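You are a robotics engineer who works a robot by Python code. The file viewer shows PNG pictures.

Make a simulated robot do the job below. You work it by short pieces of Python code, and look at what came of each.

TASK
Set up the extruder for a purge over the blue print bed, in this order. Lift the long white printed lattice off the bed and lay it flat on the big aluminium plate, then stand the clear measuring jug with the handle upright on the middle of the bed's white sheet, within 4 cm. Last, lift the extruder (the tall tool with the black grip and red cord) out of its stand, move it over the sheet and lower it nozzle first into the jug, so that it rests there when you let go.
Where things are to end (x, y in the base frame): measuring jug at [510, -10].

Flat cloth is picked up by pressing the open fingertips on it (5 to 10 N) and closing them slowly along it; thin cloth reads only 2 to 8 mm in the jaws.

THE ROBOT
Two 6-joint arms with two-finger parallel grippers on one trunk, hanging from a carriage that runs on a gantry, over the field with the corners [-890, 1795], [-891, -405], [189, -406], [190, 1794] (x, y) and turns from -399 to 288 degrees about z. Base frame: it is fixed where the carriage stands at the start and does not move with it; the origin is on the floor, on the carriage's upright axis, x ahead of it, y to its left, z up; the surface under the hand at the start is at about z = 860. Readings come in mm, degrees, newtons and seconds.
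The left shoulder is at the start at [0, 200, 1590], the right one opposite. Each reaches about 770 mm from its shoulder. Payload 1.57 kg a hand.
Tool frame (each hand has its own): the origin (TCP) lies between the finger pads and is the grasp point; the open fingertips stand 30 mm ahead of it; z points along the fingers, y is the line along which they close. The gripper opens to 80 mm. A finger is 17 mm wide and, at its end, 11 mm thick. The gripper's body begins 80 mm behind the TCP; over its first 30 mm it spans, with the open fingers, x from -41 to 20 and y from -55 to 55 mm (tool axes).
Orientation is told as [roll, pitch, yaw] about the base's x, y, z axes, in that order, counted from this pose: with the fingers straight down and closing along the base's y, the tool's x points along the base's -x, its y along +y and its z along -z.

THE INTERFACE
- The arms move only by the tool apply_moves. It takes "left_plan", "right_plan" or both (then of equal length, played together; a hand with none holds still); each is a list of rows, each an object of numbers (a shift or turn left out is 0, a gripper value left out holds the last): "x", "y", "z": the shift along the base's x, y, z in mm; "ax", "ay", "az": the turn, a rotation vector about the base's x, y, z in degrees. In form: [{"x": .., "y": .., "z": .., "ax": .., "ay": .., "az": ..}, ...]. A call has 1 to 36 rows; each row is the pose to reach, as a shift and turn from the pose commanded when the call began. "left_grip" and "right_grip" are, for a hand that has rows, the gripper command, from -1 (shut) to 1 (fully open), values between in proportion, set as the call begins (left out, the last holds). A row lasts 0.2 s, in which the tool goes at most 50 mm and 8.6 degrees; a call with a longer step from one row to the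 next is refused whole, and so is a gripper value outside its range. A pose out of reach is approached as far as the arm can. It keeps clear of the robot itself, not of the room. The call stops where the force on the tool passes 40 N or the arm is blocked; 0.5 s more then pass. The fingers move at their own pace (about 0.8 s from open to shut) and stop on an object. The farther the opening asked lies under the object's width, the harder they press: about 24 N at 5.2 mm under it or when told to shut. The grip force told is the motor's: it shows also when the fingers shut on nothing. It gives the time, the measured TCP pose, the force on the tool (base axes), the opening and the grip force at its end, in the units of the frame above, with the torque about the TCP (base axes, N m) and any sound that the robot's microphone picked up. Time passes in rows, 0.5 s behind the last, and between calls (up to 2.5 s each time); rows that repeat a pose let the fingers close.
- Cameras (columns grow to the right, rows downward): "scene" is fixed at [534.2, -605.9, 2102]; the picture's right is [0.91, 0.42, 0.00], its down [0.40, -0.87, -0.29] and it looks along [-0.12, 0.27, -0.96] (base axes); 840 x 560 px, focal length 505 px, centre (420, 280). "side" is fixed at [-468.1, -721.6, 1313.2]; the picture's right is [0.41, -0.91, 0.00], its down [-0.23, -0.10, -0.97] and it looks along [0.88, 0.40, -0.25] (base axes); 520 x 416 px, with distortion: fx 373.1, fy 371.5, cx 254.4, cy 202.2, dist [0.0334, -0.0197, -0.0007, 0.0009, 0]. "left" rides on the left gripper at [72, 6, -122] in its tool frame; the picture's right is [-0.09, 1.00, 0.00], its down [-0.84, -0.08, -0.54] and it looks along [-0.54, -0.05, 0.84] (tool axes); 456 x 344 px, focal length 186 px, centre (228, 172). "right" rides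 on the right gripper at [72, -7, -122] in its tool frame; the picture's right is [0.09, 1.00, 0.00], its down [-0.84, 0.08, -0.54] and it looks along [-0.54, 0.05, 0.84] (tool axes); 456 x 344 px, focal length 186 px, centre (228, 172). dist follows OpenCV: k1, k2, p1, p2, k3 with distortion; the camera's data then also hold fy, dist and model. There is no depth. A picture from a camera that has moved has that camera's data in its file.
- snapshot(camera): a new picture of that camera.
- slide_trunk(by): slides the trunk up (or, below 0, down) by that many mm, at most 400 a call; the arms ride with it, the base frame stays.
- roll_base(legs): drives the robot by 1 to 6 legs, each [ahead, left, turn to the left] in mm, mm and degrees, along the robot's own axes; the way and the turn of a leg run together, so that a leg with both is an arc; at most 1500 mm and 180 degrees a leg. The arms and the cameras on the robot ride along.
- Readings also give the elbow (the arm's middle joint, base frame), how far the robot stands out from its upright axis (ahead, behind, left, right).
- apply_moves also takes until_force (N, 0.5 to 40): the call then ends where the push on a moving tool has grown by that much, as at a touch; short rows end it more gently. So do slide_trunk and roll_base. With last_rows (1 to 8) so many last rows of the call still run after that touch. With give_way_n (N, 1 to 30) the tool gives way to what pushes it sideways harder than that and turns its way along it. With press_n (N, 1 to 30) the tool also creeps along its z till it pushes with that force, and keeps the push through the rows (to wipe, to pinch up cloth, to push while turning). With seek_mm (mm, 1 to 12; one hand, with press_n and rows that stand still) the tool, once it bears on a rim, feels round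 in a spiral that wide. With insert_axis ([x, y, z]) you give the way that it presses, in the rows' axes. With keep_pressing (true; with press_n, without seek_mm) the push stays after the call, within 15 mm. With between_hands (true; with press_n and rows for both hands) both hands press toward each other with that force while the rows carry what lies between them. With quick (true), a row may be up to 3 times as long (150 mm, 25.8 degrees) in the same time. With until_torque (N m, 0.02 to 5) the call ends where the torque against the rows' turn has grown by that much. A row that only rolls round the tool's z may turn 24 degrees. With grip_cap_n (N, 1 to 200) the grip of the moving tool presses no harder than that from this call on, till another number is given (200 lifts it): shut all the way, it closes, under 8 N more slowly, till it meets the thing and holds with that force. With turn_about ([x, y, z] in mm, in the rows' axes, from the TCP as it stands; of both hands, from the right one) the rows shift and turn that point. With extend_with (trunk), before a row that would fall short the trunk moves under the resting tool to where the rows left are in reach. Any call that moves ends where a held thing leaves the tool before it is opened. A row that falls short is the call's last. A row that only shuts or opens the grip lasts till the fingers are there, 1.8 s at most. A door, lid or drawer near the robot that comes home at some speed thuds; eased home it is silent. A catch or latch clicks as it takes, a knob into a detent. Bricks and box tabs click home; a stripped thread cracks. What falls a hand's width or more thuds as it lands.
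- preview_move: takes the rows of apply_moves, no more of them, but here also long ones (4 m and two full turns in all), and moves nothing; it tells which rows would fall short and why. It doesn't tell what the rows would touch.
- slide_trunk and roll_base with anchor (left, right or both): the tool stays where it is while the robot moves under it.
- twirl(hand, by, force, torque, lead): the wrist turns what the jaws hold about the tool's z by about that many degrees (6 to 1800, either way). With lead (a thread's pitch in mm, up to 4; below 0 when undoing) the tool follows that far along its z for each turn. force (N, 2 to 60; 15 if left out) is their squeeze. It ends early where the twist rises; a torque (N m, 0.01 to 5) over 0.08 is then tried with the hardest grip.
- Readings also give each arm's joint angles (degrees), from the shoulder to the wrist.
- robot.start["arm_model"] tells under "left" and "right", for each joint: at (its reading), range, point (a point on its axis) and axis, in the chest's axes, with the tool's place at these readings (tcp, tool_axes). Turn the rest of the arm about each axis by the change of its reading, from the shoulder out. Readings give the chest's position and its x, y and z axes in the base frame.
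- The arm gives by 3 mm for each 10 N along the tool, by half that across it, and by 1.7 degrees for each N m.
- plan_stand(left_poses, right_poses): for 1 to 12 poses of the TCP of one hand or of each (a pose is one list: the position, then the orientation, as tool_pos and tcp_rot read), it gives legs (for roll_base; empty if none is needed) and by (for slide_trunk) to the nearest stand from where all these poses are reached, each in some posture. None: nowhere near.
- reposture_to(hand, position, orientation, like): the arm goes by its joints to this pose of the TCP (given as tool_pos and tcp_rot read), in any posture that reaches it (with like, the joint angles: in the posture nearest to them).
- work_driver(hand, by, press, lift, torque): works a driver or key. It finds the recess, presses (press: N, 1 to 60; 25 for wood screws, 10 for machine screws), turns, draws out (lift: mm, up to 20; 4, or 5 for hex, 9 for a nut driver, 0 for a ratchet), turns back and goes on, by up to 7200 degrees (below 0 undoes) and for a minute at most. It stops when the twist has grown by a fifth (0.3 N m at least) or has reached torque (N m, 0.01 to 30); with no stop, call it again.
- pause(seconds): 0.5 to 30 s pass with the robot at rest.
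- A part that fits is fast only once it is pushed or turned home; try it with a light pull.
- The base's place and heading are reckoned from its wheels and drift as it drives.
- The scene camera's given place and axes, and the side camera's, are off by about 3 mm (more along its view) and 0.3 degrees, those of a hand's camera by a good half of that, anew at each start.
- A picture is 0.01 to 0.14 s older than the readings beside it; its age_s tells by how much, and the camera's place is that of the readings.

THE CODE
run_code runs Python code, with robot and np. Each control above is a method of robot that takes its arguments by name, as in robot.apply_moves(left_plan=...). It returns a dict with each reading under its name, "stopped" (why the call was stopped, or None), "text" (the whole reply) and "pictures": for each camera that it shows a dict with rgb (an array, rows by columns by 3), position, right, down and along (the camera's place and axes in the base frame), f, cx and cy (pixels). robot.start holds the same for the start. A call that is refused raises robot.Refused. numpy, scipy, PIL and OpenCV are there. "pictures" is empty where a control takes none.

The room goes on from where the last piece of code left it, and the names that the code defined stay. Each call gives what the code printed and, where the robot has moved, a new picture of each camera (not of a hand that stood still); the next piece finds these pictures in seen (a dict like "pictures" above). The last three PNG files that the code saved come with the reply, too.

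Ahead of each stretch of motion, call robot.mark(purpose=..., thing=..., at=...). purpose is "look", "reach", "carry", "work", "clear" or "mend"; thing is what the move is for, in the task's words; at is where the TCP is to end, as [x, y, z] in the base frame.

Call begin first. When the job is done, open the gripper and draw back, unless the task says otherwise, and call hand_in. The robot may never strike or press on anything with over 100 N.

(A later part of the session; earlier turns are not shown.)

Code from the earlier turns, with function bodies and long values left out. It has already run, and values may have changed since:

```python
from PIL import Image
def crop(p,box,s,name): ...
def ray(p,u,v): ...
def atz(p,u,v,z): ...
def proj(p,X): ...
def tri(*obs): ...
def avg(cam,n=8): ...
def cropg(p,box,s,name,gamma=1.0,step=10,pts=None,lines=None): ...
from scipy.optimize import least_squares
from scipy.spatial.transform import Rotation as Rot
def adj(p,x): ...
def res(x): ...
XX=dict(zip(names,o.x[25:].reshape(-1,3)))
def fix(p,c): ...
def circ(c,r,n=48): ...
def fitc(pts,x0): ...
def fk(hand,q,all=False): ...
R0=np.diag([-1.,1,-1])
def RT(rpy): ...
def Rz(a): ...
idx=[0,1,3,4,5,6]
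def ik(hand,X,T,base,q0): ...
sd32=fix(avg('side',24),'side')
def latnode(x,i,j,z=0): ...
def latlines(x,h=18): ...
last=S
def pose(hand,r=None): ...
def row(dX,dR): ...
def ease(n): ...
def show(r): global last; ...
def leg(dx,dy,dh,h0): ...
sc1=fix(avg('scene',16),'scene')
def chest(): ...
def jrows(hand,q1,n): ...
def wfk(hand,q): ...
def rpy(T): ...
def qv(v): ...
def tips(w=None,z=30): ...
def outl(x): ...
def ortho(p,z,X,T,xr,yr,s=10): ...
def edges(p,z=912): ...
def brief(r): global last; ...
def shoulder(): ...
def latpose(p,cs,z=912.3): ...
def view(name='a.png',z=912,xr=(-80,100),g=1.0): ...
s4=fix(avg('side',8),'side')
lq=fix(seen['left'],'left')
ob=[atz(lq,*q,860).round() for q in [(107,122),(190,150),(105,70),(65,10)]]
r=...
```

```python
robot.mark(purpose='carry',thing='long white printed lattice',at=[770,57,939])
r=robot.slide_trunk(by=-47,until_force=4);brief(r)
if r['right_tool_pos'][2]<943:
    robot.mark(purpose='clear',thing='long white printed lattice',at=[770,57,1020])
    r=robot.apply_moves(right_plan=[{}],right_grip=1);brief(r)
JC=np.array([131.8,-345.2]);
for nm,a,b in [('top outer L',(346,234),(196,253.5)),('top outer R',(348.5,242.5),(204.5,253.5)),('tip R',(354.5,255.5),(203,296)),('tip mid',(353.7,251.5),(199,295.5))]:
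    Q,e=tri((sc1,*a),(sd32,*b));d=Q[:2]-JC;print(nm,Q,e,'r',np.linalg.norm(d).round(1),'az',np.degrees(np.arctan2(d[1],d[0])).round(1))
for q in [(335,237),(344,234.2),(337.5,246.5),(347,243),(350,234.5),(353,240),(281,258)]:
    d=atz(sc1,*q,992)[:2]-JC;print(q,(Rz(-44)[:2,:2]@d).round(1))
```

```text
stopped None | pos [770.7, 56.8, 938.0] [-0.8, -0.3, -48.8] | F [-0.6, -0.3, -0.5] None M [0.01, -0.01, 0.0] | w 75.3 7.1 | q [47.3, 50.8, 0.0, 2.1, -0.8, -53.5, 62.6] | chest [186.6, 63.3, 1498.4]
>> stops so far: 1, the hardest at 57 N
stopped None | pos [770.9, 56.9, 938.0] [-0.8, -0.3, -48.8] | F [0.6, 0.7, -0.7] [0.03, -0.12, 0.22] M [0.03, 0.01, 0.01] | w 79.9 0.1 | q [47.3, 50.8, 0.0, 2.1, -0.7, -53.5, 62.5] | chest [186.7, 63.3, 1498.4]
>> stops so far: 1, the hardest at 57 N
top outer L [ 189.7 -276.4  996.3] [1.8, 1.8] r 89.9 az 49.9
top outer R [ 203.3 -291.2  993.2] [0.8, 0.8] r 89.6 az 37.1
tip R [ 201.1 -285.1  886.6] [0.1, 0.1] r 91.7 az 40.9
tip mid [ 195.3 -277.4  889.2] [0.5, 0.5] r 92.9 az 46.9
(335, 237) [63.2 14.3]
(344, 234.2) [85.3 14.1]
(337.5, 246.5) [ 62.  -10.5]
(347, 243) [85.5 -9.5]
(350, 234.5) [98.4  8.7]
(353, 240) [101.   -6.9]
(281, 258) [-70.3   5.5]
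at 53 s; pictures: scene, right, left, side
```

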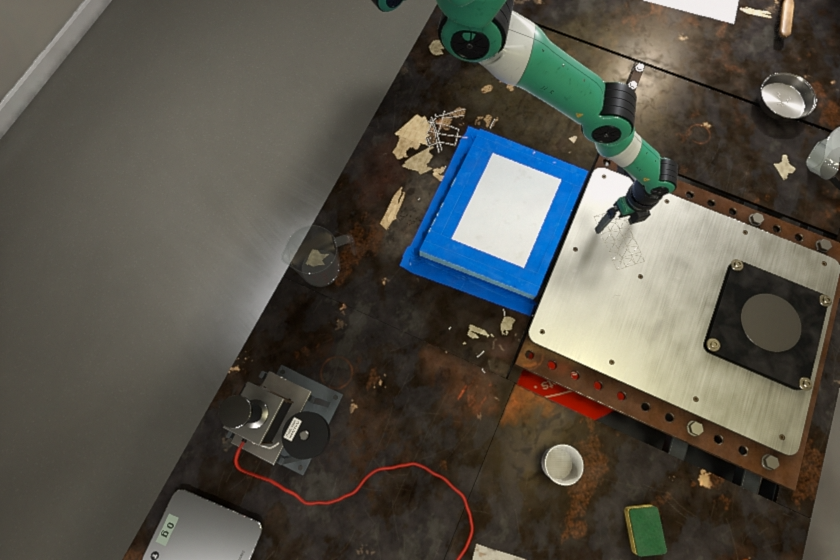

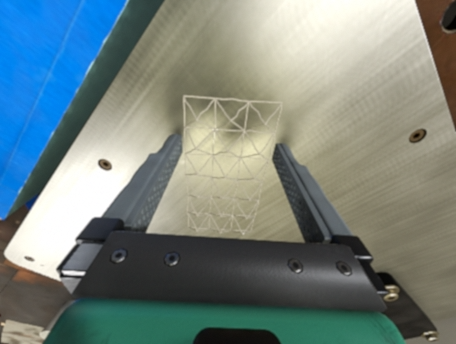

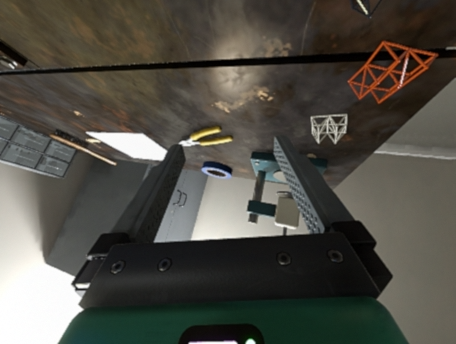

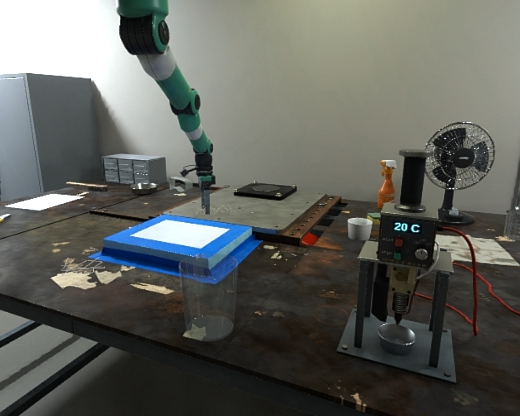

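```python
robot.mark(purpose='clear',thing='long white printed lattice',at=[771,57,980])
r=robot.slide_trunk(by=42);brief(r)
robot.mark(purpose='reach',thing='clear measuring jug',at=[193,-276,956])
cp=last['chest position'];h=chest()
r=robot.roll_base(legs=[leg(-63-cp[0],178-cp[1],20-h,h)]);brief(r)
```

```text
stopped None | pos [770.4, 58.5, 981.7] [-0.8, -0.3, -48.8] | F [0.4, 0.0, 0.6] None M [-0.04, 0.0, -0.01] | w 79.9 0.1 | q [47.3, 51.0, 0.0, 1.8, -0.8, -53.4, 62.5] | chest [187.1, 63.3, 1540.3]
>> stops so far: 1, the hardest at 57 N
stopped None | pos [375.0, -200.3, 981.0] [-0.8, -0.3, -89.3] | F [0.2, 0.6, -0.7] None M [0.02, -0.01, -0.02] | w 79.9 0.1 | q [47.3, 51.0, 0.0, 1.8, -0.7, -53.4, 62.5] | chest [-66.9, 183.1, 1539.4]
>> stops so far: 1, the hardest at 57 N
at 56 s; pictures: scene, right, left, side
```

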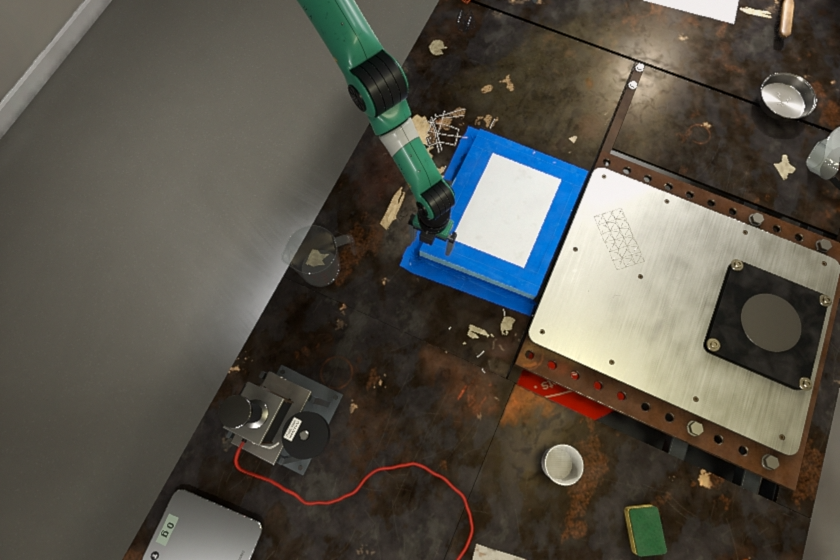

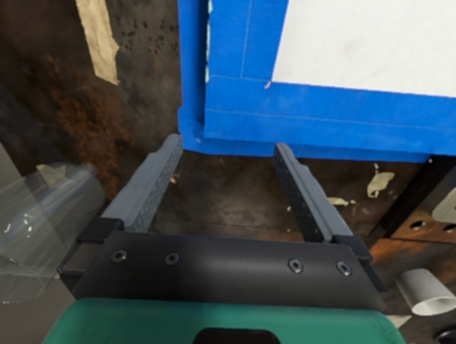

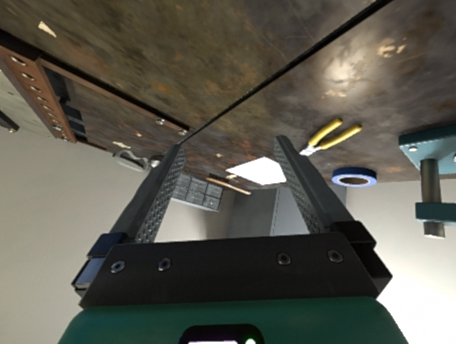

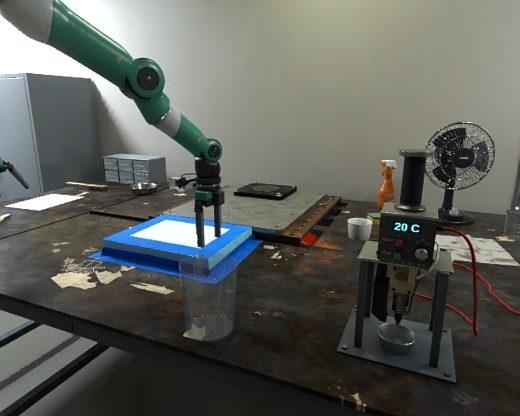

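```python
r7=fix(avg('right',8),'right')
def jug(c,az,z0=860.5):
    R=Rz(az);c3=np.array([c[0],c[1],z0])
    L=[circ(c3+[0,0,143],60.3),circ(c3+[0,0,1],49.6)]
    for s in(-11.5,11.5): L.append([c3+R@np.array(q) for q in[(60,s,135),(86,s,135),(95,s,126),(95,s,28)]])
    return L
cropg(r7,(0,130,140,320),6,'a.png',0.7,lines=jug(JC,45))
cropg(r7,(170,50,320,170),6,'b.png',1,pts=[XX['shNR'],XX['bedNR'],XX['tapeNR']])
def TT(tilt,yaw,roll=0): return Rz(yaw)@Rot.from_euler('x',roll,degrees=True).as_matrix()@Rot.from_euler('y',-tilt,degrees=True).as_matrix()@R0
def base(): cp=last['chest position'];return (cp[0],cp[1],chest(),cp[2])
Tg=TT(47,-45);bar=np.r_[JC+92.5*np.array([.7071,.7071]),950];G=bar-7*Tg[:,2];PG=G-75*Tg[:,2]
q,e=ik('right',PG,Tg,base(),[70,0,0,80,0,-40,0]);print(PG,q,e);qPG=q
print(G,ik('right',G,Tg,base(),q))
q0=np.array(last['right_joint angles'])
for s in ease(12):
    X,T=wfk('right',q0+s*(qPG-q0));tp=X+30*T[:,2];print(X.round(),rpy(T).round(),'tip in jug frame',(Rz(-45)@(tp-np.r_[JC,0])).round())
```

```text
[ 154.80084673 -237.38734673 1005.92386553] [ 92.6 -24.8   0.  100.4  34.1 -37.  -48. ] 0.0
[ 193.58673387 -276.17323387  954.77398852] (array([ 84.2, -11.4,   0. ,  77. ,  35.5, -24.3, -46.3]), 0.0)
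[ 370. -208.  970.] [  1.  -0. -87.] tip in jug frame [266. -72. 940.]
[ 362. -220.  954.] [  4.  -0. -85.] tip in jug frame [252. -76. 925.]
[ 348. -233.  938.] [  8.  -2. -81.] tip in jug frame [235. -77. 908.]
[ 329. -246.  924.] [ 12.  -5. -77.] tip in jug frame [213. -75. 895.]
[ 305. -256.  915.] [ 16.  -9. -73.] tip in jug frame [190. -68. 886.]
[ 278. -262.  913.] [ 18. -15. -69.] tip in jug frame [167. -55. 885.]
[ 250. -264.  919.] [ 18. -22. -66.] tip in jug frame [146. -39. 893.]
[ 223. -261.  933.] [ 17. -30. -62.] tip in jug frame [128. -21. 908.]
[ 199. -256.  951.] [ 14. -36. -58.] tip in jug frame [113.  -2. 928.]
[ 179. -250.  973.] [  9. -41. -53.] tip in jug frame [103.  14. 950.]
[ 164. -243.  992.] [  4. -45. -48.] tip in jug frame [ 95.  28. 971.]
[ 155. -239. 1006.] [ -0. -47. -45.] tip in jug frame [ 91.  37. 986.]
at 56 s; pictures: a.png, b.png
```

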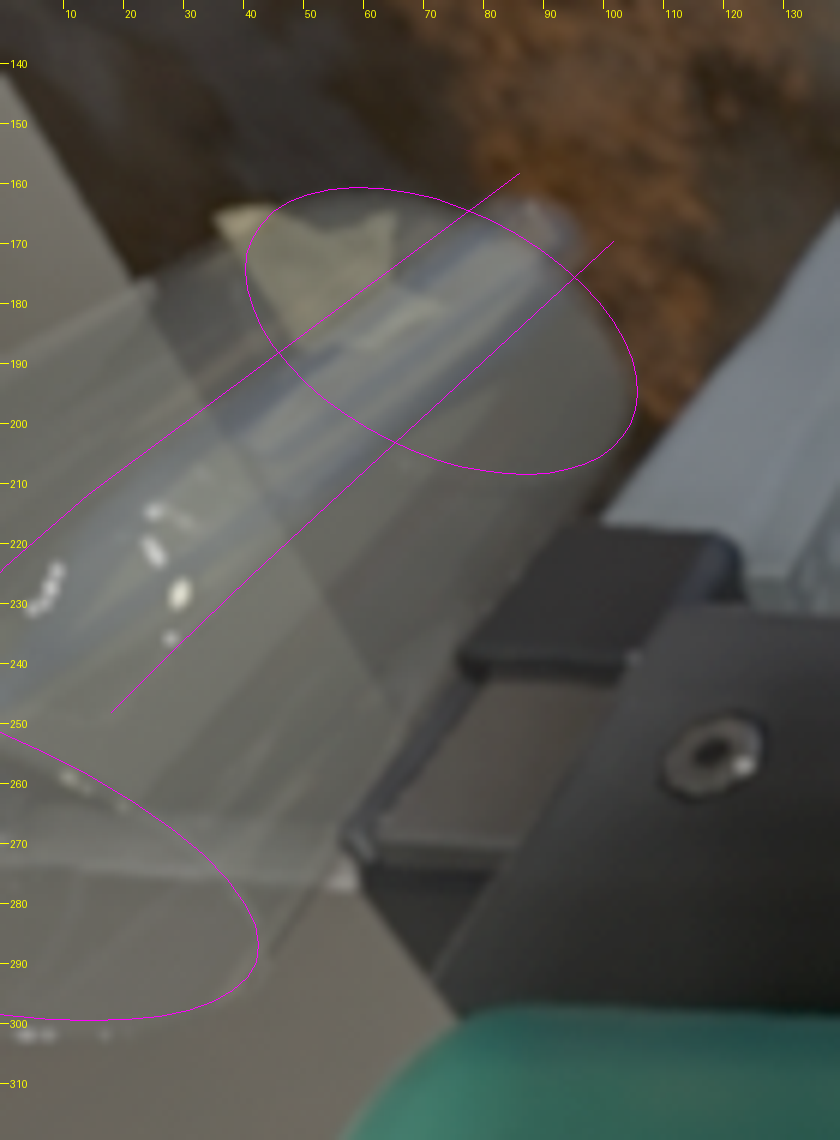

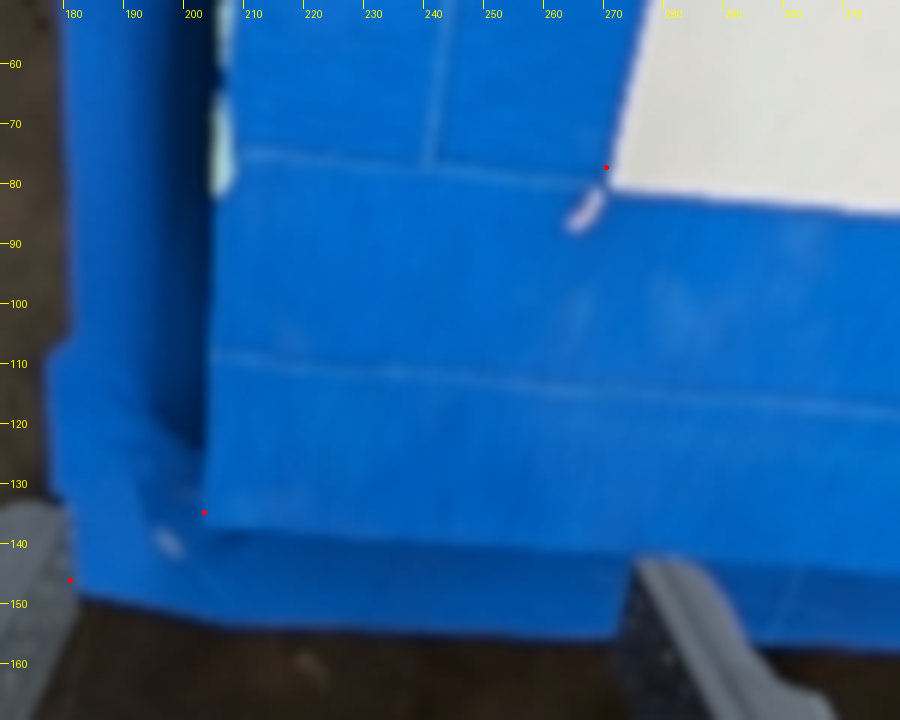

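```python
def bez(P,s):
    P=[np.array(p,float) for p in P]
    while len(P)>1: P=[a+(b-a)*s for a,b in zip(P,P[1:])]
    return P[0]
def steps(RP):
    X=np.array([[0,0,0]]+[[r.get(k,0) for k in 'xyz'] for r in RP]);R=Rot.from_rotvec(np.radians([[0,0,0]]+[[r.get(k,0) for k in('ax','ay','az')] for r in RP]))
    return np.linalg.norm(np.diff(X,axis=0),axis=1).max().round(1),np.degrees((R[1:]*R[:-1].inv()).magnitude()).max().round(1)
dr=np.array([0,-3,0]);PG2=PG+dr
X0,T0=pose('right');q0=np.array(last['right_joint angles'])
def wik(X,T,q0):
    def r(v):
        q=np.zeros(7);q[idx]=v;x,t=wfk('right',q);return np.r_[x-X,300*Rot.from_matrix(t@T.T).as_rotvec()]
    s=least_squares(r,np.array(q0,float)[idx]);q=np.zeros(7);q[idx]=s.x;return q,np.linalg.norm(s.fun)
q1,_=wik(PG2,Tg,qPG);q=q0.copy();RP=[]
for s in ease(18):
    X=bez([X0,[310,-195,990],[175,-175,1030],PG2],s);q[4:]=q0[4:]+s*(q1[4:]-q0[4:])
    def f(v): qq=q.copy();qq[[0,1,3]]=v;return wfk('right',qq)[0]-X
    q[[0,1,3]]=least_squares(f,q[[0,1,3]]+[0,-2,5]).x;X,T=wfk('right',q);RP.append(row(X-X0,T@T0.T))
    print(X.round(),rpy(T).round(),q.round(),(Rz(-45)@(X+30*T[:,2]-np.r_[JC,0])).round())
print(steps(RP),robot.preview_move(right_plan=RP)['text'])
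```

```text
[ 370. -200.  982.] [ -1.   1. -88.] [ 48.  52.   0.  -1.   0. -53.  60.] [271. -65. 952.]
[ 362. -199.  983.] [ -2.   2. -86.] [ 49.  53.   0.  -4.   1. -52.  56.] [266. -58. 953.]
[ 352. -198.  985.] [ -2.   4. -83.] [ 50.  55.   0.  -8.   3. -52.  51.] [260. -49. 955.]
[ 339. -197.  987.] [ -2.   7. -80.] [ 52.  57.   0. -12.   5. -51.  45.] [253. -38. 958.]
[ 324. -196.  990.] [ -2.  10. -77.] [ 54.  59.   0. -17.   7. -50.  38.] [243. -25. 961.]
[ 307. -195.  994.] [ -1.  12. -74.] [ 56.  61.   0. -23.   9. -49.  31.] [233. -11. 965.]
[ 288. -194.  998.] [  1.  15. -71.] [ 59.  62.   0. -28.  12. -48.  23.] [221.   4. 969.]
[ 268. -193. 1002.] [  3.  17. -68.] [ 62.  64.   0. -33.  14. -47.  15.] [209.  19. 973.]
[ 248. -194. 1006.] [  6.  19. -66.] [ 66.  65.   0. -37.  17. -45.   7.] [196.  33. 978.]
[ 229. -196. 1009.] [  9.  20. -64.] [ 70.  66.   0. -41.  19. -44.  -1.] [182.  45. 981.]
[ 211. -199. 1012.] [ 12.  20. -62.] [ 74.  66.   0. -44.  22. -43.  -9.] [169.  55. 984.]
[ 196. -203. 1013.] [ 15.  20. -60.] [ 78.  67.   0. -46.  24. -42. -16.] [156.  63. 986.]
[ 183. -209. 1014.] [ 18.  18. -59.] [ 82.  67.   0. -48.  26. -41. -24.] [144.  67. 986.]
[ 173. -215. 1013.] [ 20.  16. -58.] [ 86.  67.   0. -49.  28. -40. -30.] [133.  68. 986.]
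[ 165. -222. 1012.] [ 22.  14. -57.] [ 88.  66.   0. -49.  30. -39. -36.] [123.  68. 984.]
[ 160. -229. 1010.] [ 23.  12. -56.] [ 90.  66.   0. -49.  32. -38. -41.] [114.  65. 983.]
[ 157. -236. 1008.] [ 23.  10. -55.] [ 92.  66.   0. -49.  33. -38. -45.] [108.  62. 980.]
[ 155. -240. 1006.] [ 24.   8. -54.] [ 93.  66.   0. -49.  34. -37. -48.] [103.  60. 979.]
(np.float64(20.2), np.float64(4.1)) right hand would fall short: row 2, 3, 4, 5, 6, 7, 8, 9, 10, 11, 12, 13, 14, 15, 16, 17, 18 (row 2: joint 3, 5 at its end (1 is at the shoulder); short by 8.0 mm and 2.0 degrees; another posture of the arm reaches the last pose; with extend_with the robot looks for a place from which the rows are in reach)
at 56 s; pictures: scene, side
```

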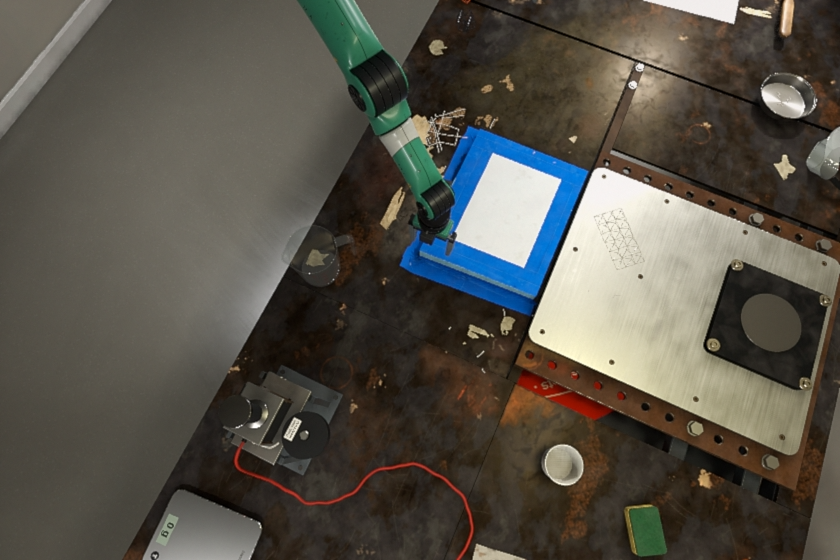

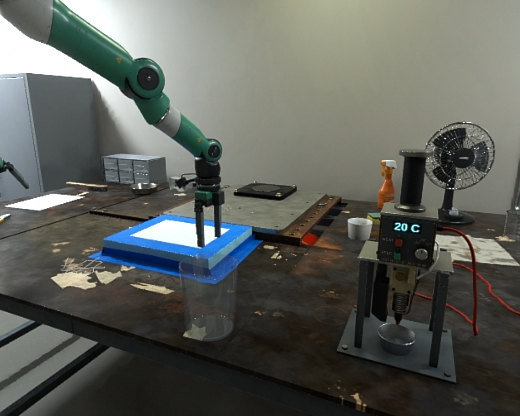

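```python
RP=[]
for s in ease(18):
    q=bez([q0,[50,36,0,52,5,-50,30],[72,-12,0,106,22,-48,-15],q1],s);X,T=wfk('right',q);RP.append(row(X-X0,T@T0.T))
    print(X.round(),rpy(T).round(),q.round(),(Rz(-45)@(X+30*T[:,2]-np.r_[JC,0])).round())
print(steps(RP),robot.preview_move(right_plan=RP)['text'])
```

```text
[ 388. -208.  984.] [  2.  -1. -87.] [ 48.  50.   0.   6.  -0. -53.  60.] [279. -85. 954.]
[ 405. -218.  987.] [  5.  -3. -85.] [ 48.  48.   0.  11.   0. -53.  56.] [ 284. -106.  958.]
[ 420. -230.  992.] [  9.  -6. -82.] [ 49.  45.   0.  18.   1. -52.  52.] [ 288. -127.  963.]
[ 431. -243.  997.] [ 13.  -9. -78.] [ 50.  42.   0.  26.   3. -52.  46.] [ 287. -147.  969.]
[ 436. -256. 1003.] [ 17. -13. -75.] [ 52.  37.   0.  35.   5. -51.  40.] [ 282. -162.  975.]
[ 432. -269. 1007.] [ 20. -17. -72.] [ 54.  32.   0.  44.   7. -51.  32.] [ 271. -170.  980.]
[ 418. -280. 1011.] [ 21. -22. -69.] [ 57.  26.   0.  54.   9. -50.  24.] [ 254. -170.  985.]
[ 395. -288. 1015.] [ 22. -27. -66.] [ 60.  19.   0.  63.  12. -49.  16.] [ 233. -162.  990.]
[ 366. -291. 1018.] [ 22. -32. -63.] [ 63.  12.   0.  72.  14. -48.   7.] [ 210. -145.  994.]
[ 333. -291. 1020.] [ 21. -37. -60.] [ 67.   6.   0.  80.  17. -47.  -1.] [ 187. -123.  998.]
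[ 300. -286. 1023.] [ 18. -40. -57.] [ 71.  -1.   0.  87.  20. -46.  -9.] [ 166.  -97. 1001.]
[ 268. -280. 1024.] [ 15. -43. -54.] [ 75.  -7.   0.  92.  23. -45. -17.] [ 147.  -71. 1003.]
[ 239. -272. 1024.] [ 12. -45. -52.] [ 79. -12.   0.  96.  26. -43. -25.] [ 131.  -45. 1004.]
[ 214. -263. 1023.] [  9. -47. -49.] [ 83. -16.   0.  99.  28. -42. -31.] [ 119.  -22. 1002.]
[ 193. -256. 1019.] [  6. -47. -47.] [ 86. -19.   0. 100.  30. -40. -37.] [108.  -2. 999.]
[ 176. -249. 1015.] [  3. -47. -46.] [ 89. -22.   0. 101.  32. -39. -42.] [100.  15. 995.]
[ 163. -244. 1010.] [  1. -47. -45.] [ 91. -24.   0. 101.  33. -38. -45.] [ 94.  27. 990.]
[ 155. -240. 1006.] [  0. -47. -45.] [ 93. -25.   0. 100.  34. -37. -48.] [ 90.  36. 985.]
(np.float64(34.0), np.float64(6.6)) every row is in reach
at 56 s; pictures: scene, side
```

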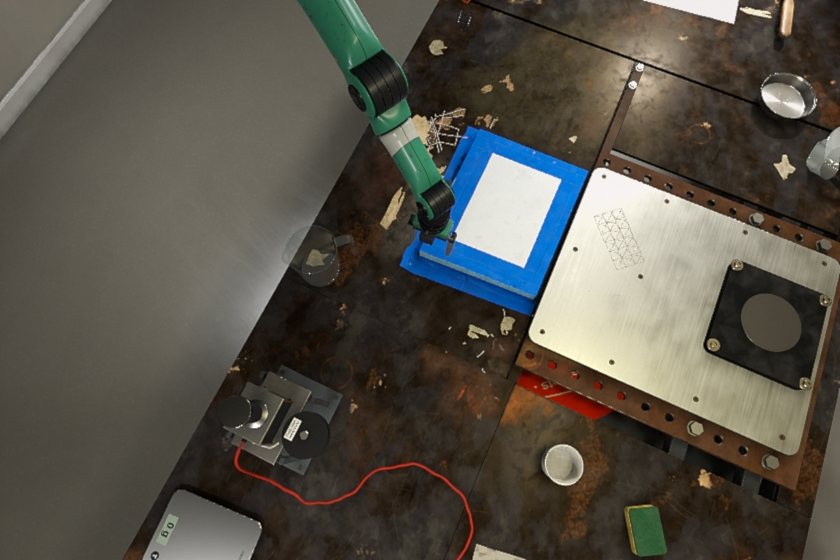

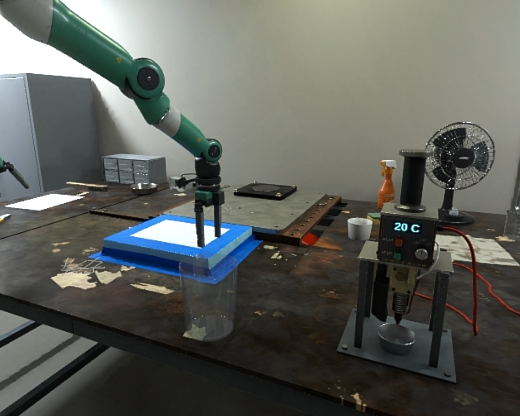

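```python
def handpts(w):
    P=[[x,s*(w/2+t),z] for s in(-1,1) for x in(-8.5,8.5) for z in np.arange(-80,31,10) for t in(0,11 if z>10 else 18)]
    P+=[[x,y,z] for x in(-41,-10,20) for y in np.linspace(-58,58,9) for z in(-80,-110)]+[[x,y,z] for x in(55,95) for y in(-30,20) for z in(-105,-145)]
    return np.array(P)
def jugclear(X,T,w,c,az,z0=860.5):
    P=(handpts(w)@T.T+X-np.r_[c,z0])@Rz(az)
    rr_=np.hypot(P[:,0],P[:,1]);db=np.hypot(np.maximum(rr_-(49.6+10.7*np.clip(P[:,2]/143,0,1)),0),np.maximum(P[:,2]-143,0))
    dh=np.linalg.norm(np.maximum(np.abs(P-[78,0,82])-[19,12,54],0),axis=1)
    return db.min().round(),dh.min().round()
PG2=G-85*Tg[:,2]+dr;q1,_=wik(PG2,Tg,qPG)
RP=[];cl=[]
for s in ease(18):
    q=bez([q0,[42,32,0,54,0,-52,30],[56,-24,0,108,10,-50,-15],q1],s);X,T=wfk('right',q);RP.append(row(X-X0,T@T0.T))
    cl.append(jugclear(X,T,27,JC+dr[:2],45));print(X.round(),rpy(T).round(),q.round(),cl[-1])
t=robot.preview_move(right_plan=RP)['text'];print(steps(RP),t)
if t.startswith('every') and np.min(cl)>=15 and min(r_['z'] for r_ in RP)>-20:
    robot.mark(purpose='reach',thing='clear measuring jug',at=[194,-279,955])
    r=robot.apply_moves(right_plan=RP,right_grip=27/40-1,grip_cap_n=200);brief(r)
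    r8=fix(avg('right',10),'right');cropg(r8,(120,40,300,240),5,'a.png',0.7)
    cropg(r8,(120,40,300,240),5,'b.png',0.7,lines=jug(JC+dr[:2],45))
```

```text
[ 388. -203.  982.] [  1.  -2. -87.] [ 47.  49.   0.   6.  -1. -53.  60.] (np.float64(173.0), np.float64(144.0))
[ 403. -207.  982.] [  4.  -3. -83.] [ 47.  47.   0.  11.  -0. -53.  56.] (np.float64(182.0), np.float64(154.0))
[ 416. -210.  983.] [  7.  -6. -78.] [ 46.  44.   0.  18.  -0. -53.  52.] (np.float64(191.0), np.float64(164.0))
[ 426. -213.  982.] [ 10.  -9. -73.] [ 46.  39.   0.  27.   0. -53.  46.] (np.float64(197.0), np.float64(168.0))
[ 428. -215.  981.] [ 12. -13. -68.] [ 47.  34.   0.  36.   1. -52.  40.] (np.float64(196.0), np.float64(164.0))
[ 421. -216.  978.] [ 14. -17. -63.] [ 48.  28.   0.  45.   2. -52.  32.] (np.float64(185.0), np.float64(151.0))
[ 404. -216.  976.] [ 14. -21. -58.] [ 49.  21.   0.  55.   4. -51.  24.] (np.float64(166.0), np.float64(131.0))
[ 379. -216.  974.] [ 14. -25. -53.] [ 51.  14.   0.  65.   6. -51.  16.] (np.float64(142.0), np.float64(107.0))
[ 349. -214.  975.] [ 13. -28. -49.] [ 54.   6.   0.  74.   8. -50.   7.] (np.float64(118.0), np.float64(84.0))
[ 315. -212.  978.] [ 12. -32. -45.] [ 58.  -1.   0.  82.  11. -49.  -1.] (np.float64(96.0), np.float64(63.0))
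[ 283. -209.  982.] [ 10. -34. -42.] [ 63.  -8.   0.  89.  14. -48. -10.] (np.float64(82.0), np.float64(56.0))
[ 253. -208.  989.] [  8. -37. -40.] [ 67. -13.   0.  94.  17. -46. -18.] (np.float64(76.0), np.float64(55.0))
[ 227. -207.  995.] [  6. -39. -39.] [ 73. -18.   0.  98.  20. -45. -25.] (np.float64(77.0), np.float64(40.0))
[ 205. -210. 1001.] [  4. -41. -39.] [ 78. -21.   0. 101.  24. -44. -32.] (np.float64(64.0), np.float64(29.0))
[ 186. -215. 1006.] [  3. -43. -40.] [ 83. -24.   0. 103.  27. -42. -38.] (np.float64(50.0), np.float64(21.0))
[ 171. -221. 1010.] [  2. -45. -42.] [ 88. -25.   0. 103.  30. -41. -43.] (np.float64(39.0), np.float64(21.0))
[ 159. -229. 1012.] [  1. -46. -44.] [ 92. -26.   0. 103.  33. -40. -47.] (np.float64(28.0), np.float64(25.0))
[ 150. -235. 1013.] [ -0. -47. -45.] [ 94. -26.   0. 103.  35. -39. -49.] (np.float64(19.0), np.float64(28.0))
(np.float64(33.4), np.float64(7.1)) every row is in reach
stopped None | pos [148.7, -234.3, 1011.5] [0.0, -47.0, -45.0] | F [-0.9, 0.5, 0.3] None M [0.01, 0.0, 0.03] | w 26.5 0.0 | q [94.3, -26.3, 0.0, 102.7, 34.8, -38.8, -49.4] | chest [-67.1, 183.3, 1539.3]
>> stops so far: 1, the hardest at 57 N
at 61 s; pictures: scene, right, side, a.png, b.png
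```

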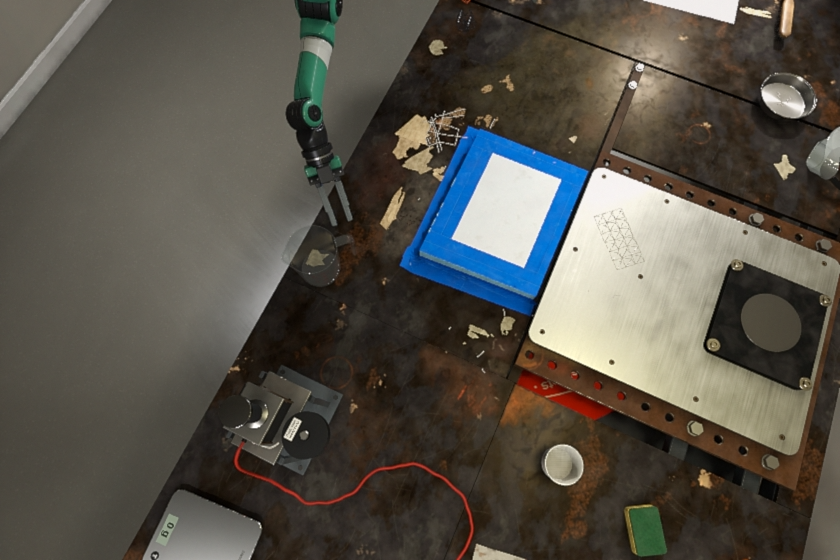

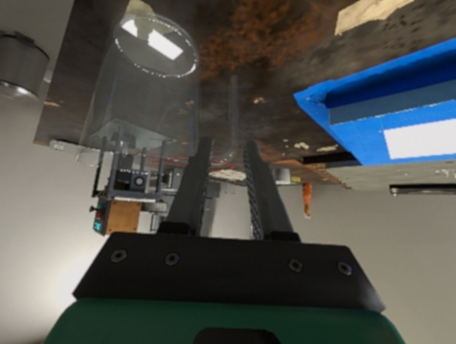

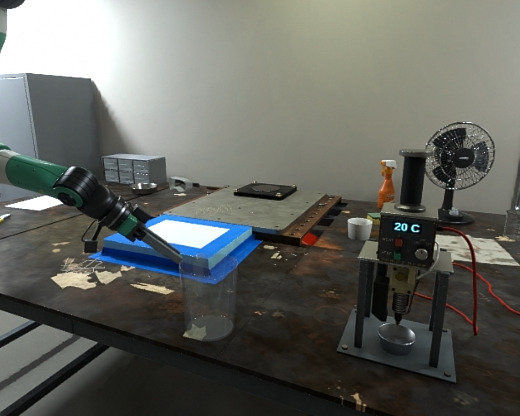

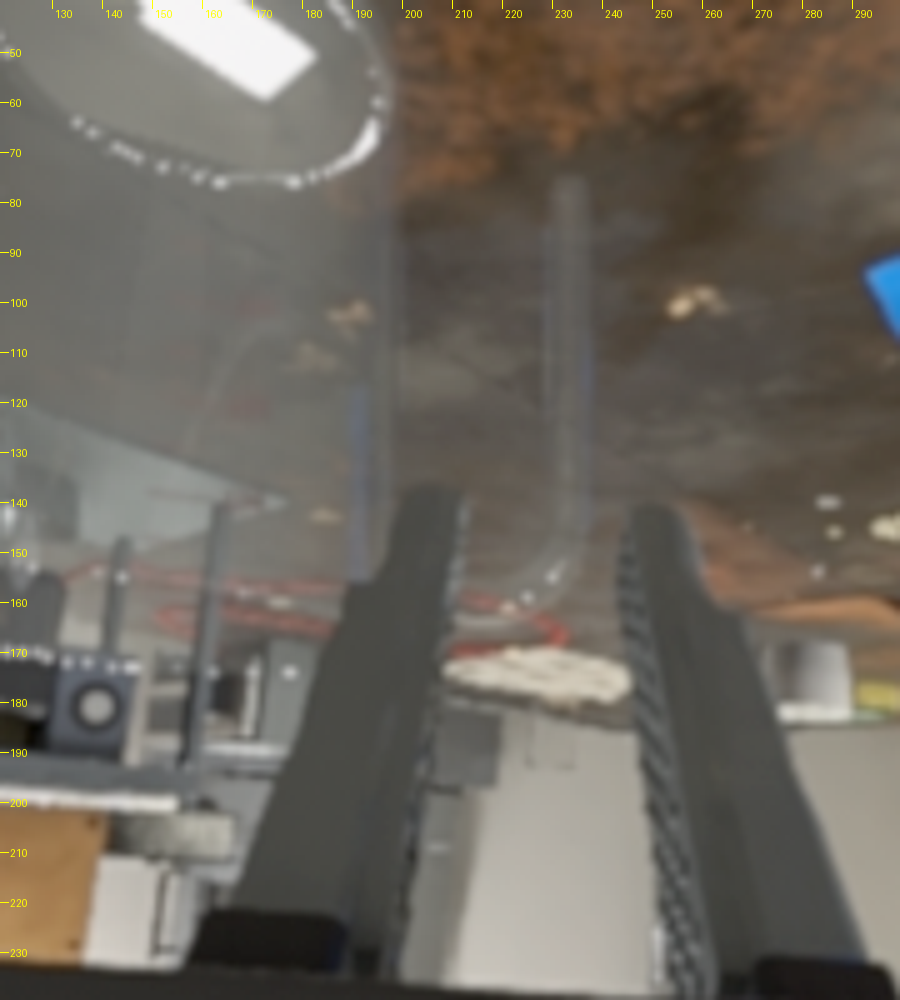

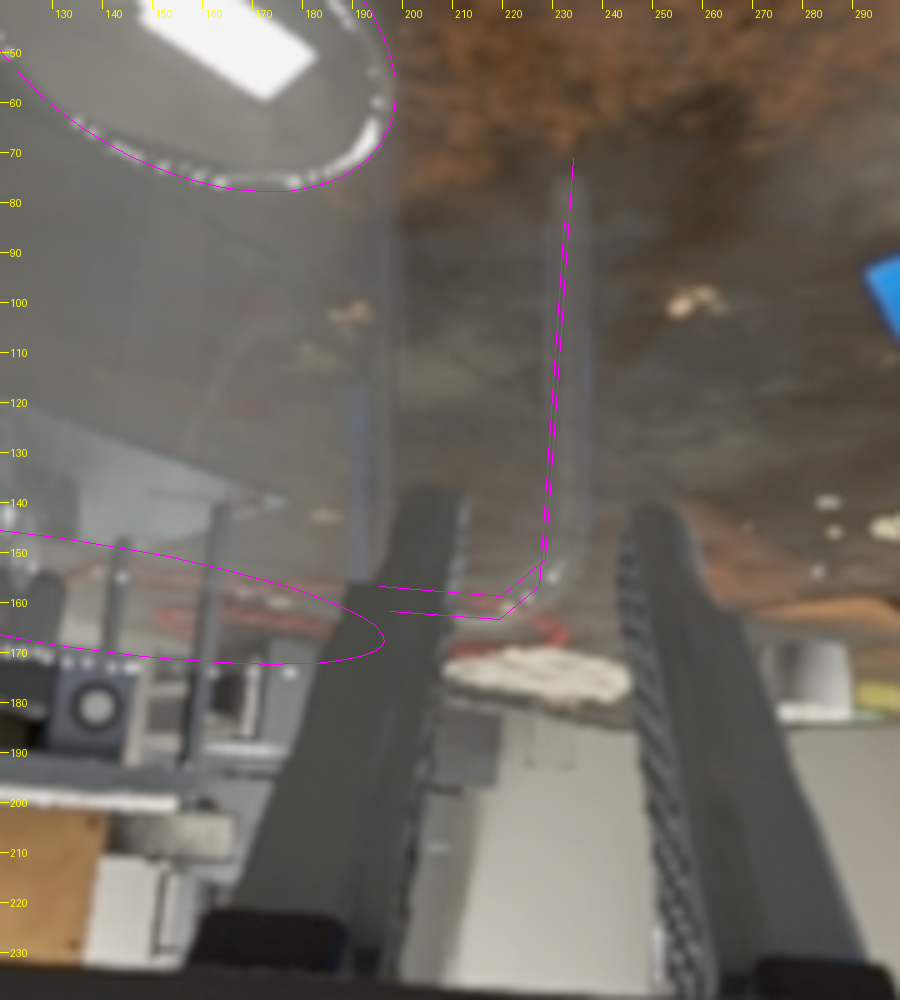

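```python
def atplane(p,u,v,P0,n):
    o,d=ray(p,u,v);return o+d*np.dot(np.array(P0)-o,n)/np.dot(d,n)
J3=np.r_[JC+dr[:2],0];n=Rz(45)@np.array([0,1,0])
for q in [(230,78),(237,78),(228.6,90),(238,90),(228.5,110),(238.3,110),(228,130),(237.7,130),(227.5,144),(236.6,146),(215,157),(215,165),(199.5,110)]:
    print(q,(Rz(-45)@(atplane(r8,*q,J3+4*n,n)-J3)).round(1))
print(fitc([(r8,*q) for q in [(197.7,58),(195,69),(185,76),(172,77.5),(155,75.5),(140,69.5),(125,56),(113.5,38),(193,44)]],[130,-350,862,50]))
B=np.array([atz(r8,*q,862)[:2] for q in [(197.7,58),(195,69),(185,76),(172,77.5),(155,75.5),(140,69.5),(125,56),(113.5,38),(193,44)]])
print(least_squares(lambda x:np.linalg.norm(B-x[:2],axis=1)-x[2],[130,-350,50]).x)
a=(255*(r8['rgb'][110:240,80:200]/255.)**.7).astype(np.uint8)
Image.fromarray(a).rotate(180).resize((960,1040),Image.BICUBIC).save('a.png')
```

```text
(230, 78) [ 90.9   4.  892.2]
(237, 78) [ 99.4   4.  891.3]
(228.6, 90) [ 90.3   4.  908.4]
(238, 90) [101.5   4.  907.2]
(228.5, 110) [ 91.9   4.  934.2]
(238.3, 110) [103.4   4.  933. ]
(228, 130) [ 92.9   4.  958.9]
(237.7, 130) [104.1   4.  957.9]
(227.5, 144) [ 93.5   4.  975.7]
(236.6, 146) [103.9   4.  977.2]
(215, 157) [ 80.6   4.  992. ]
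(215, 165) [  81.3    4.  1001.1]
(199.5, 110) [ 58.3   4.  937.5]
(array([  47.5, -141.9, 1044. ,    0. ]), array([ 0.,  0., -0., -0.,  0.,  0., -0., -0., -0.]))
[ 131.92408944 -349.76225542   48.90645582]
at 61 s; pictures: a.png
```

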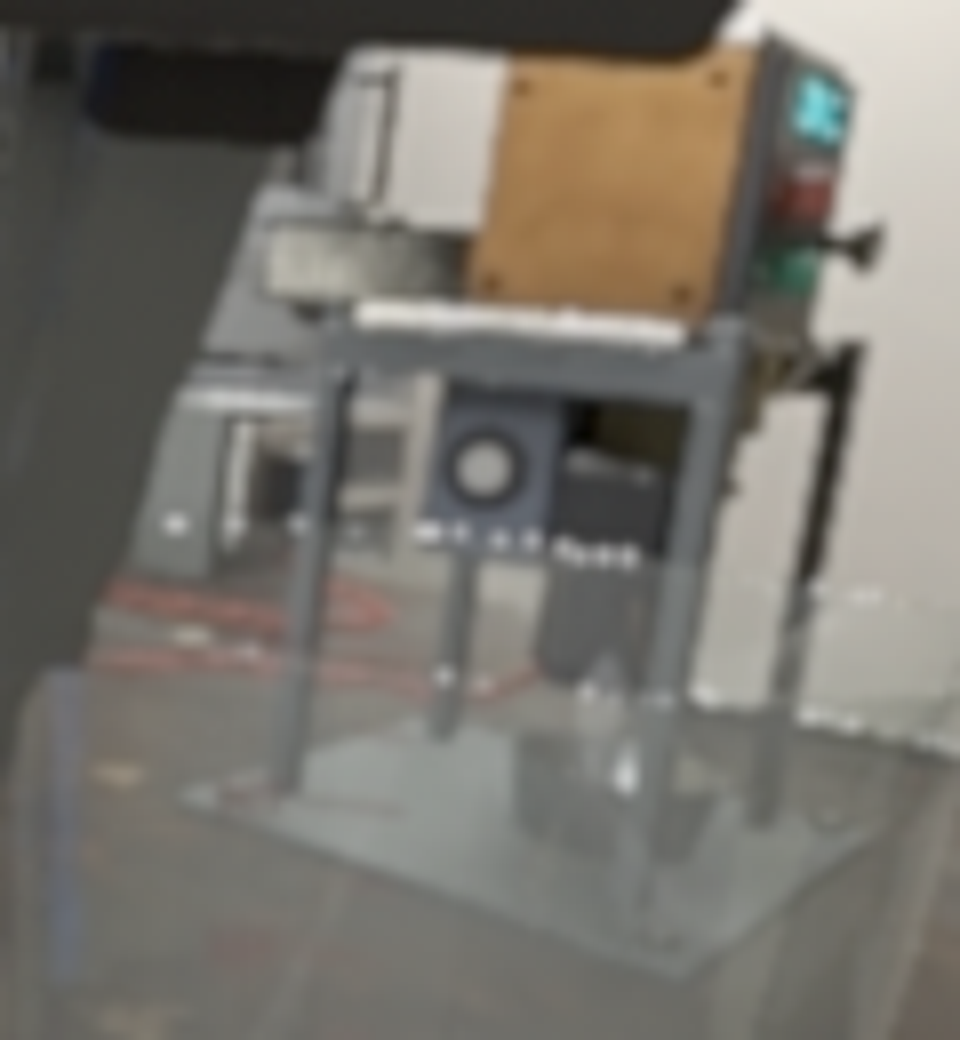

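```python
from scipy.spatial.transform import Slerp
def path(ctrl,T1,n,so=None):
    X0,T0=pose('right');sl=Slerp([0,1],Rot.from_matrix([T0,T1]));out=[]
    for s in ease(n):
        out.append(row(bez([X0]+list(ctrl),s)-X0,sl(float(np.clip(so(s) if so else s,0,1))).as_matrix()@T0.T))
    return out
Tg=TT(47,-45,-2.4);bar=np.array([201.2,-279.3,950]);G=bar-5*Tg[:,2]
RP=path([G-60*Tg[:,2],G-40*Tg[:,2],G],Tg,7,so=lambda s:2*s)
t=robot.preview_move(right_plan=RP)['text'];print(t,G)
robot.mark(purpose='reach',thing='clear measuring jug',at=[float(x) for x in G.round()])
r=robot.apply_moves(right_plan=RP);brief(r)
r9=fix(avg('right',6),'right');cropg(r9,(120,40,300,240),5,'a.png',0.7)
```

```text
every row is in reach [ 198.71524595 -276.61330243  953.40700066]
stopped None | pos [198.5, -277.7, 955.4] [-3.1, -46.8, -42.8] | F [1.3, 0.1, -0.6] None M [-0.01, 0.01, -0.02] | w 26.5 0.0 | q [80.4, -11.2, 0.0, 76.9, 27.4, -21.7, -37.9] | chest [-67.1, 183.3, 1539.3]
>> stops so far: 1, the hardest at 57 N
at 62 s; pictures: scene, right, side, a.png
```

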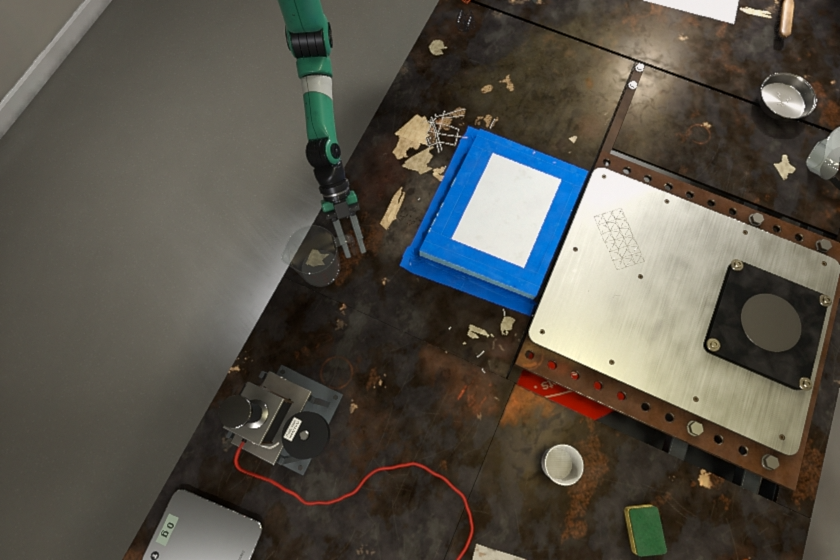

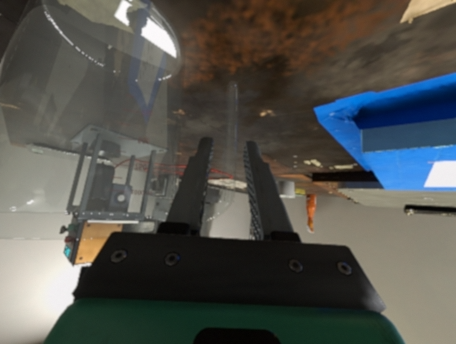

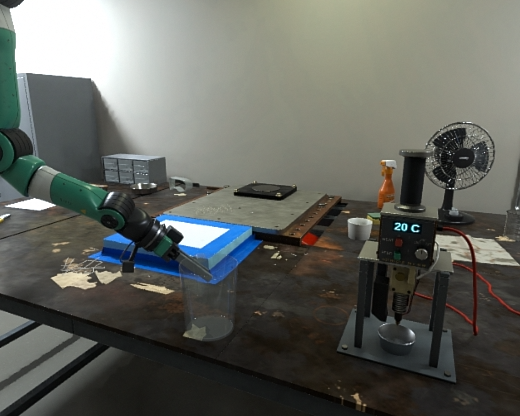

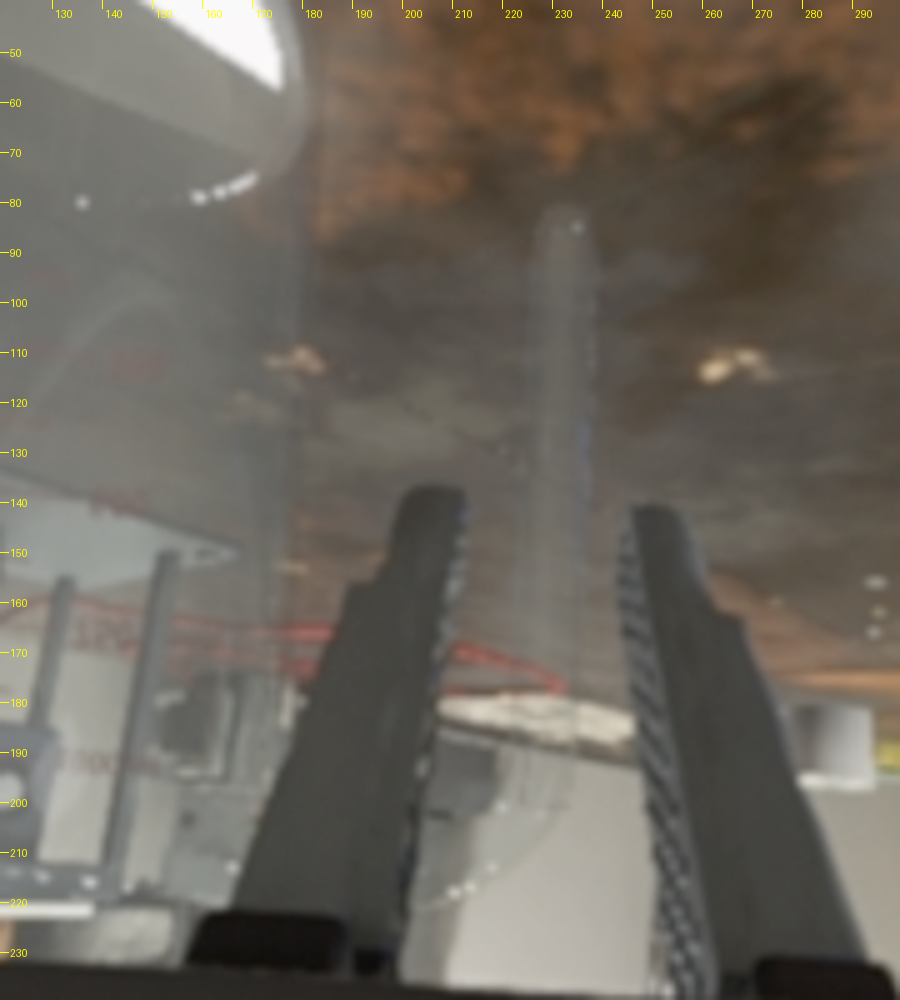

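```python
r=robot.apply_moves(right_plan=[{}],right_grip=-1);brief(r)
XG,TG=pose('right')
if 3<r['right_gripper_width']<16:
    robot.mark(purpose='carry',thing='clear measuring jug',at=[509,87,1006])
    RP=path([XG+[0,0,50],XG+[10,12,90]],TG,6)
    r=robot.apply_moves(right_plan=RP);brief(r)
    X,T=pose('right');Jt=TG.T@(np.array([131.9,-349.8,860.5])-XG);Jb=X+T@Jt;print(Jb)
    r9=fix(avg('right',6),'right');cropg(r9,(0,0,300,240),3.5,'a.png',0.7,lines=jug(Jb[:2],45,Jb[2])[:2])
    s9=fix(avg('side',8),'side');cropg(s9,(140,190,270,320),7,'b.png',0.7,lines=jug(Jb[:2]-dr[:2],45,Jb[2])[:2])
```

```text
stopped None | pos [198.8, -279.1, 955.3] [-3.7, -47.0, -42.4] | F [-0.1, 0.4, 4.3] [0.27, 0.18, 1.14] M [-0.15, 0.16, -0.03] | w 9.4 23.8 | q [80.3, -11.3, 0.0, 76.8, 26.8, -21.3, -37.5] | chest [-67.1, 183.3, 1539.3]
>> stops so far: 1, the hardest at 57 N
stopped None | pos [209.2, -265.0, 1044.7] [-2.8, -46.8, -43.1] | F [-0.3, -0.3, -1.1] None M [0.1, -0.09, 0.04] | w 9.4 24.0 | q [75.6, -18.3, 0.0, 106.0, 9.8, -41.4, -16.1] | chest [-67.2, 183.4, 1539.3]
>> stops so far: 1, the hardest at 57 N
[ 142.69762726 -334.67303863  948.86554843]
at 65 s; pictures: scene, right, side, a.png, b.png
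```

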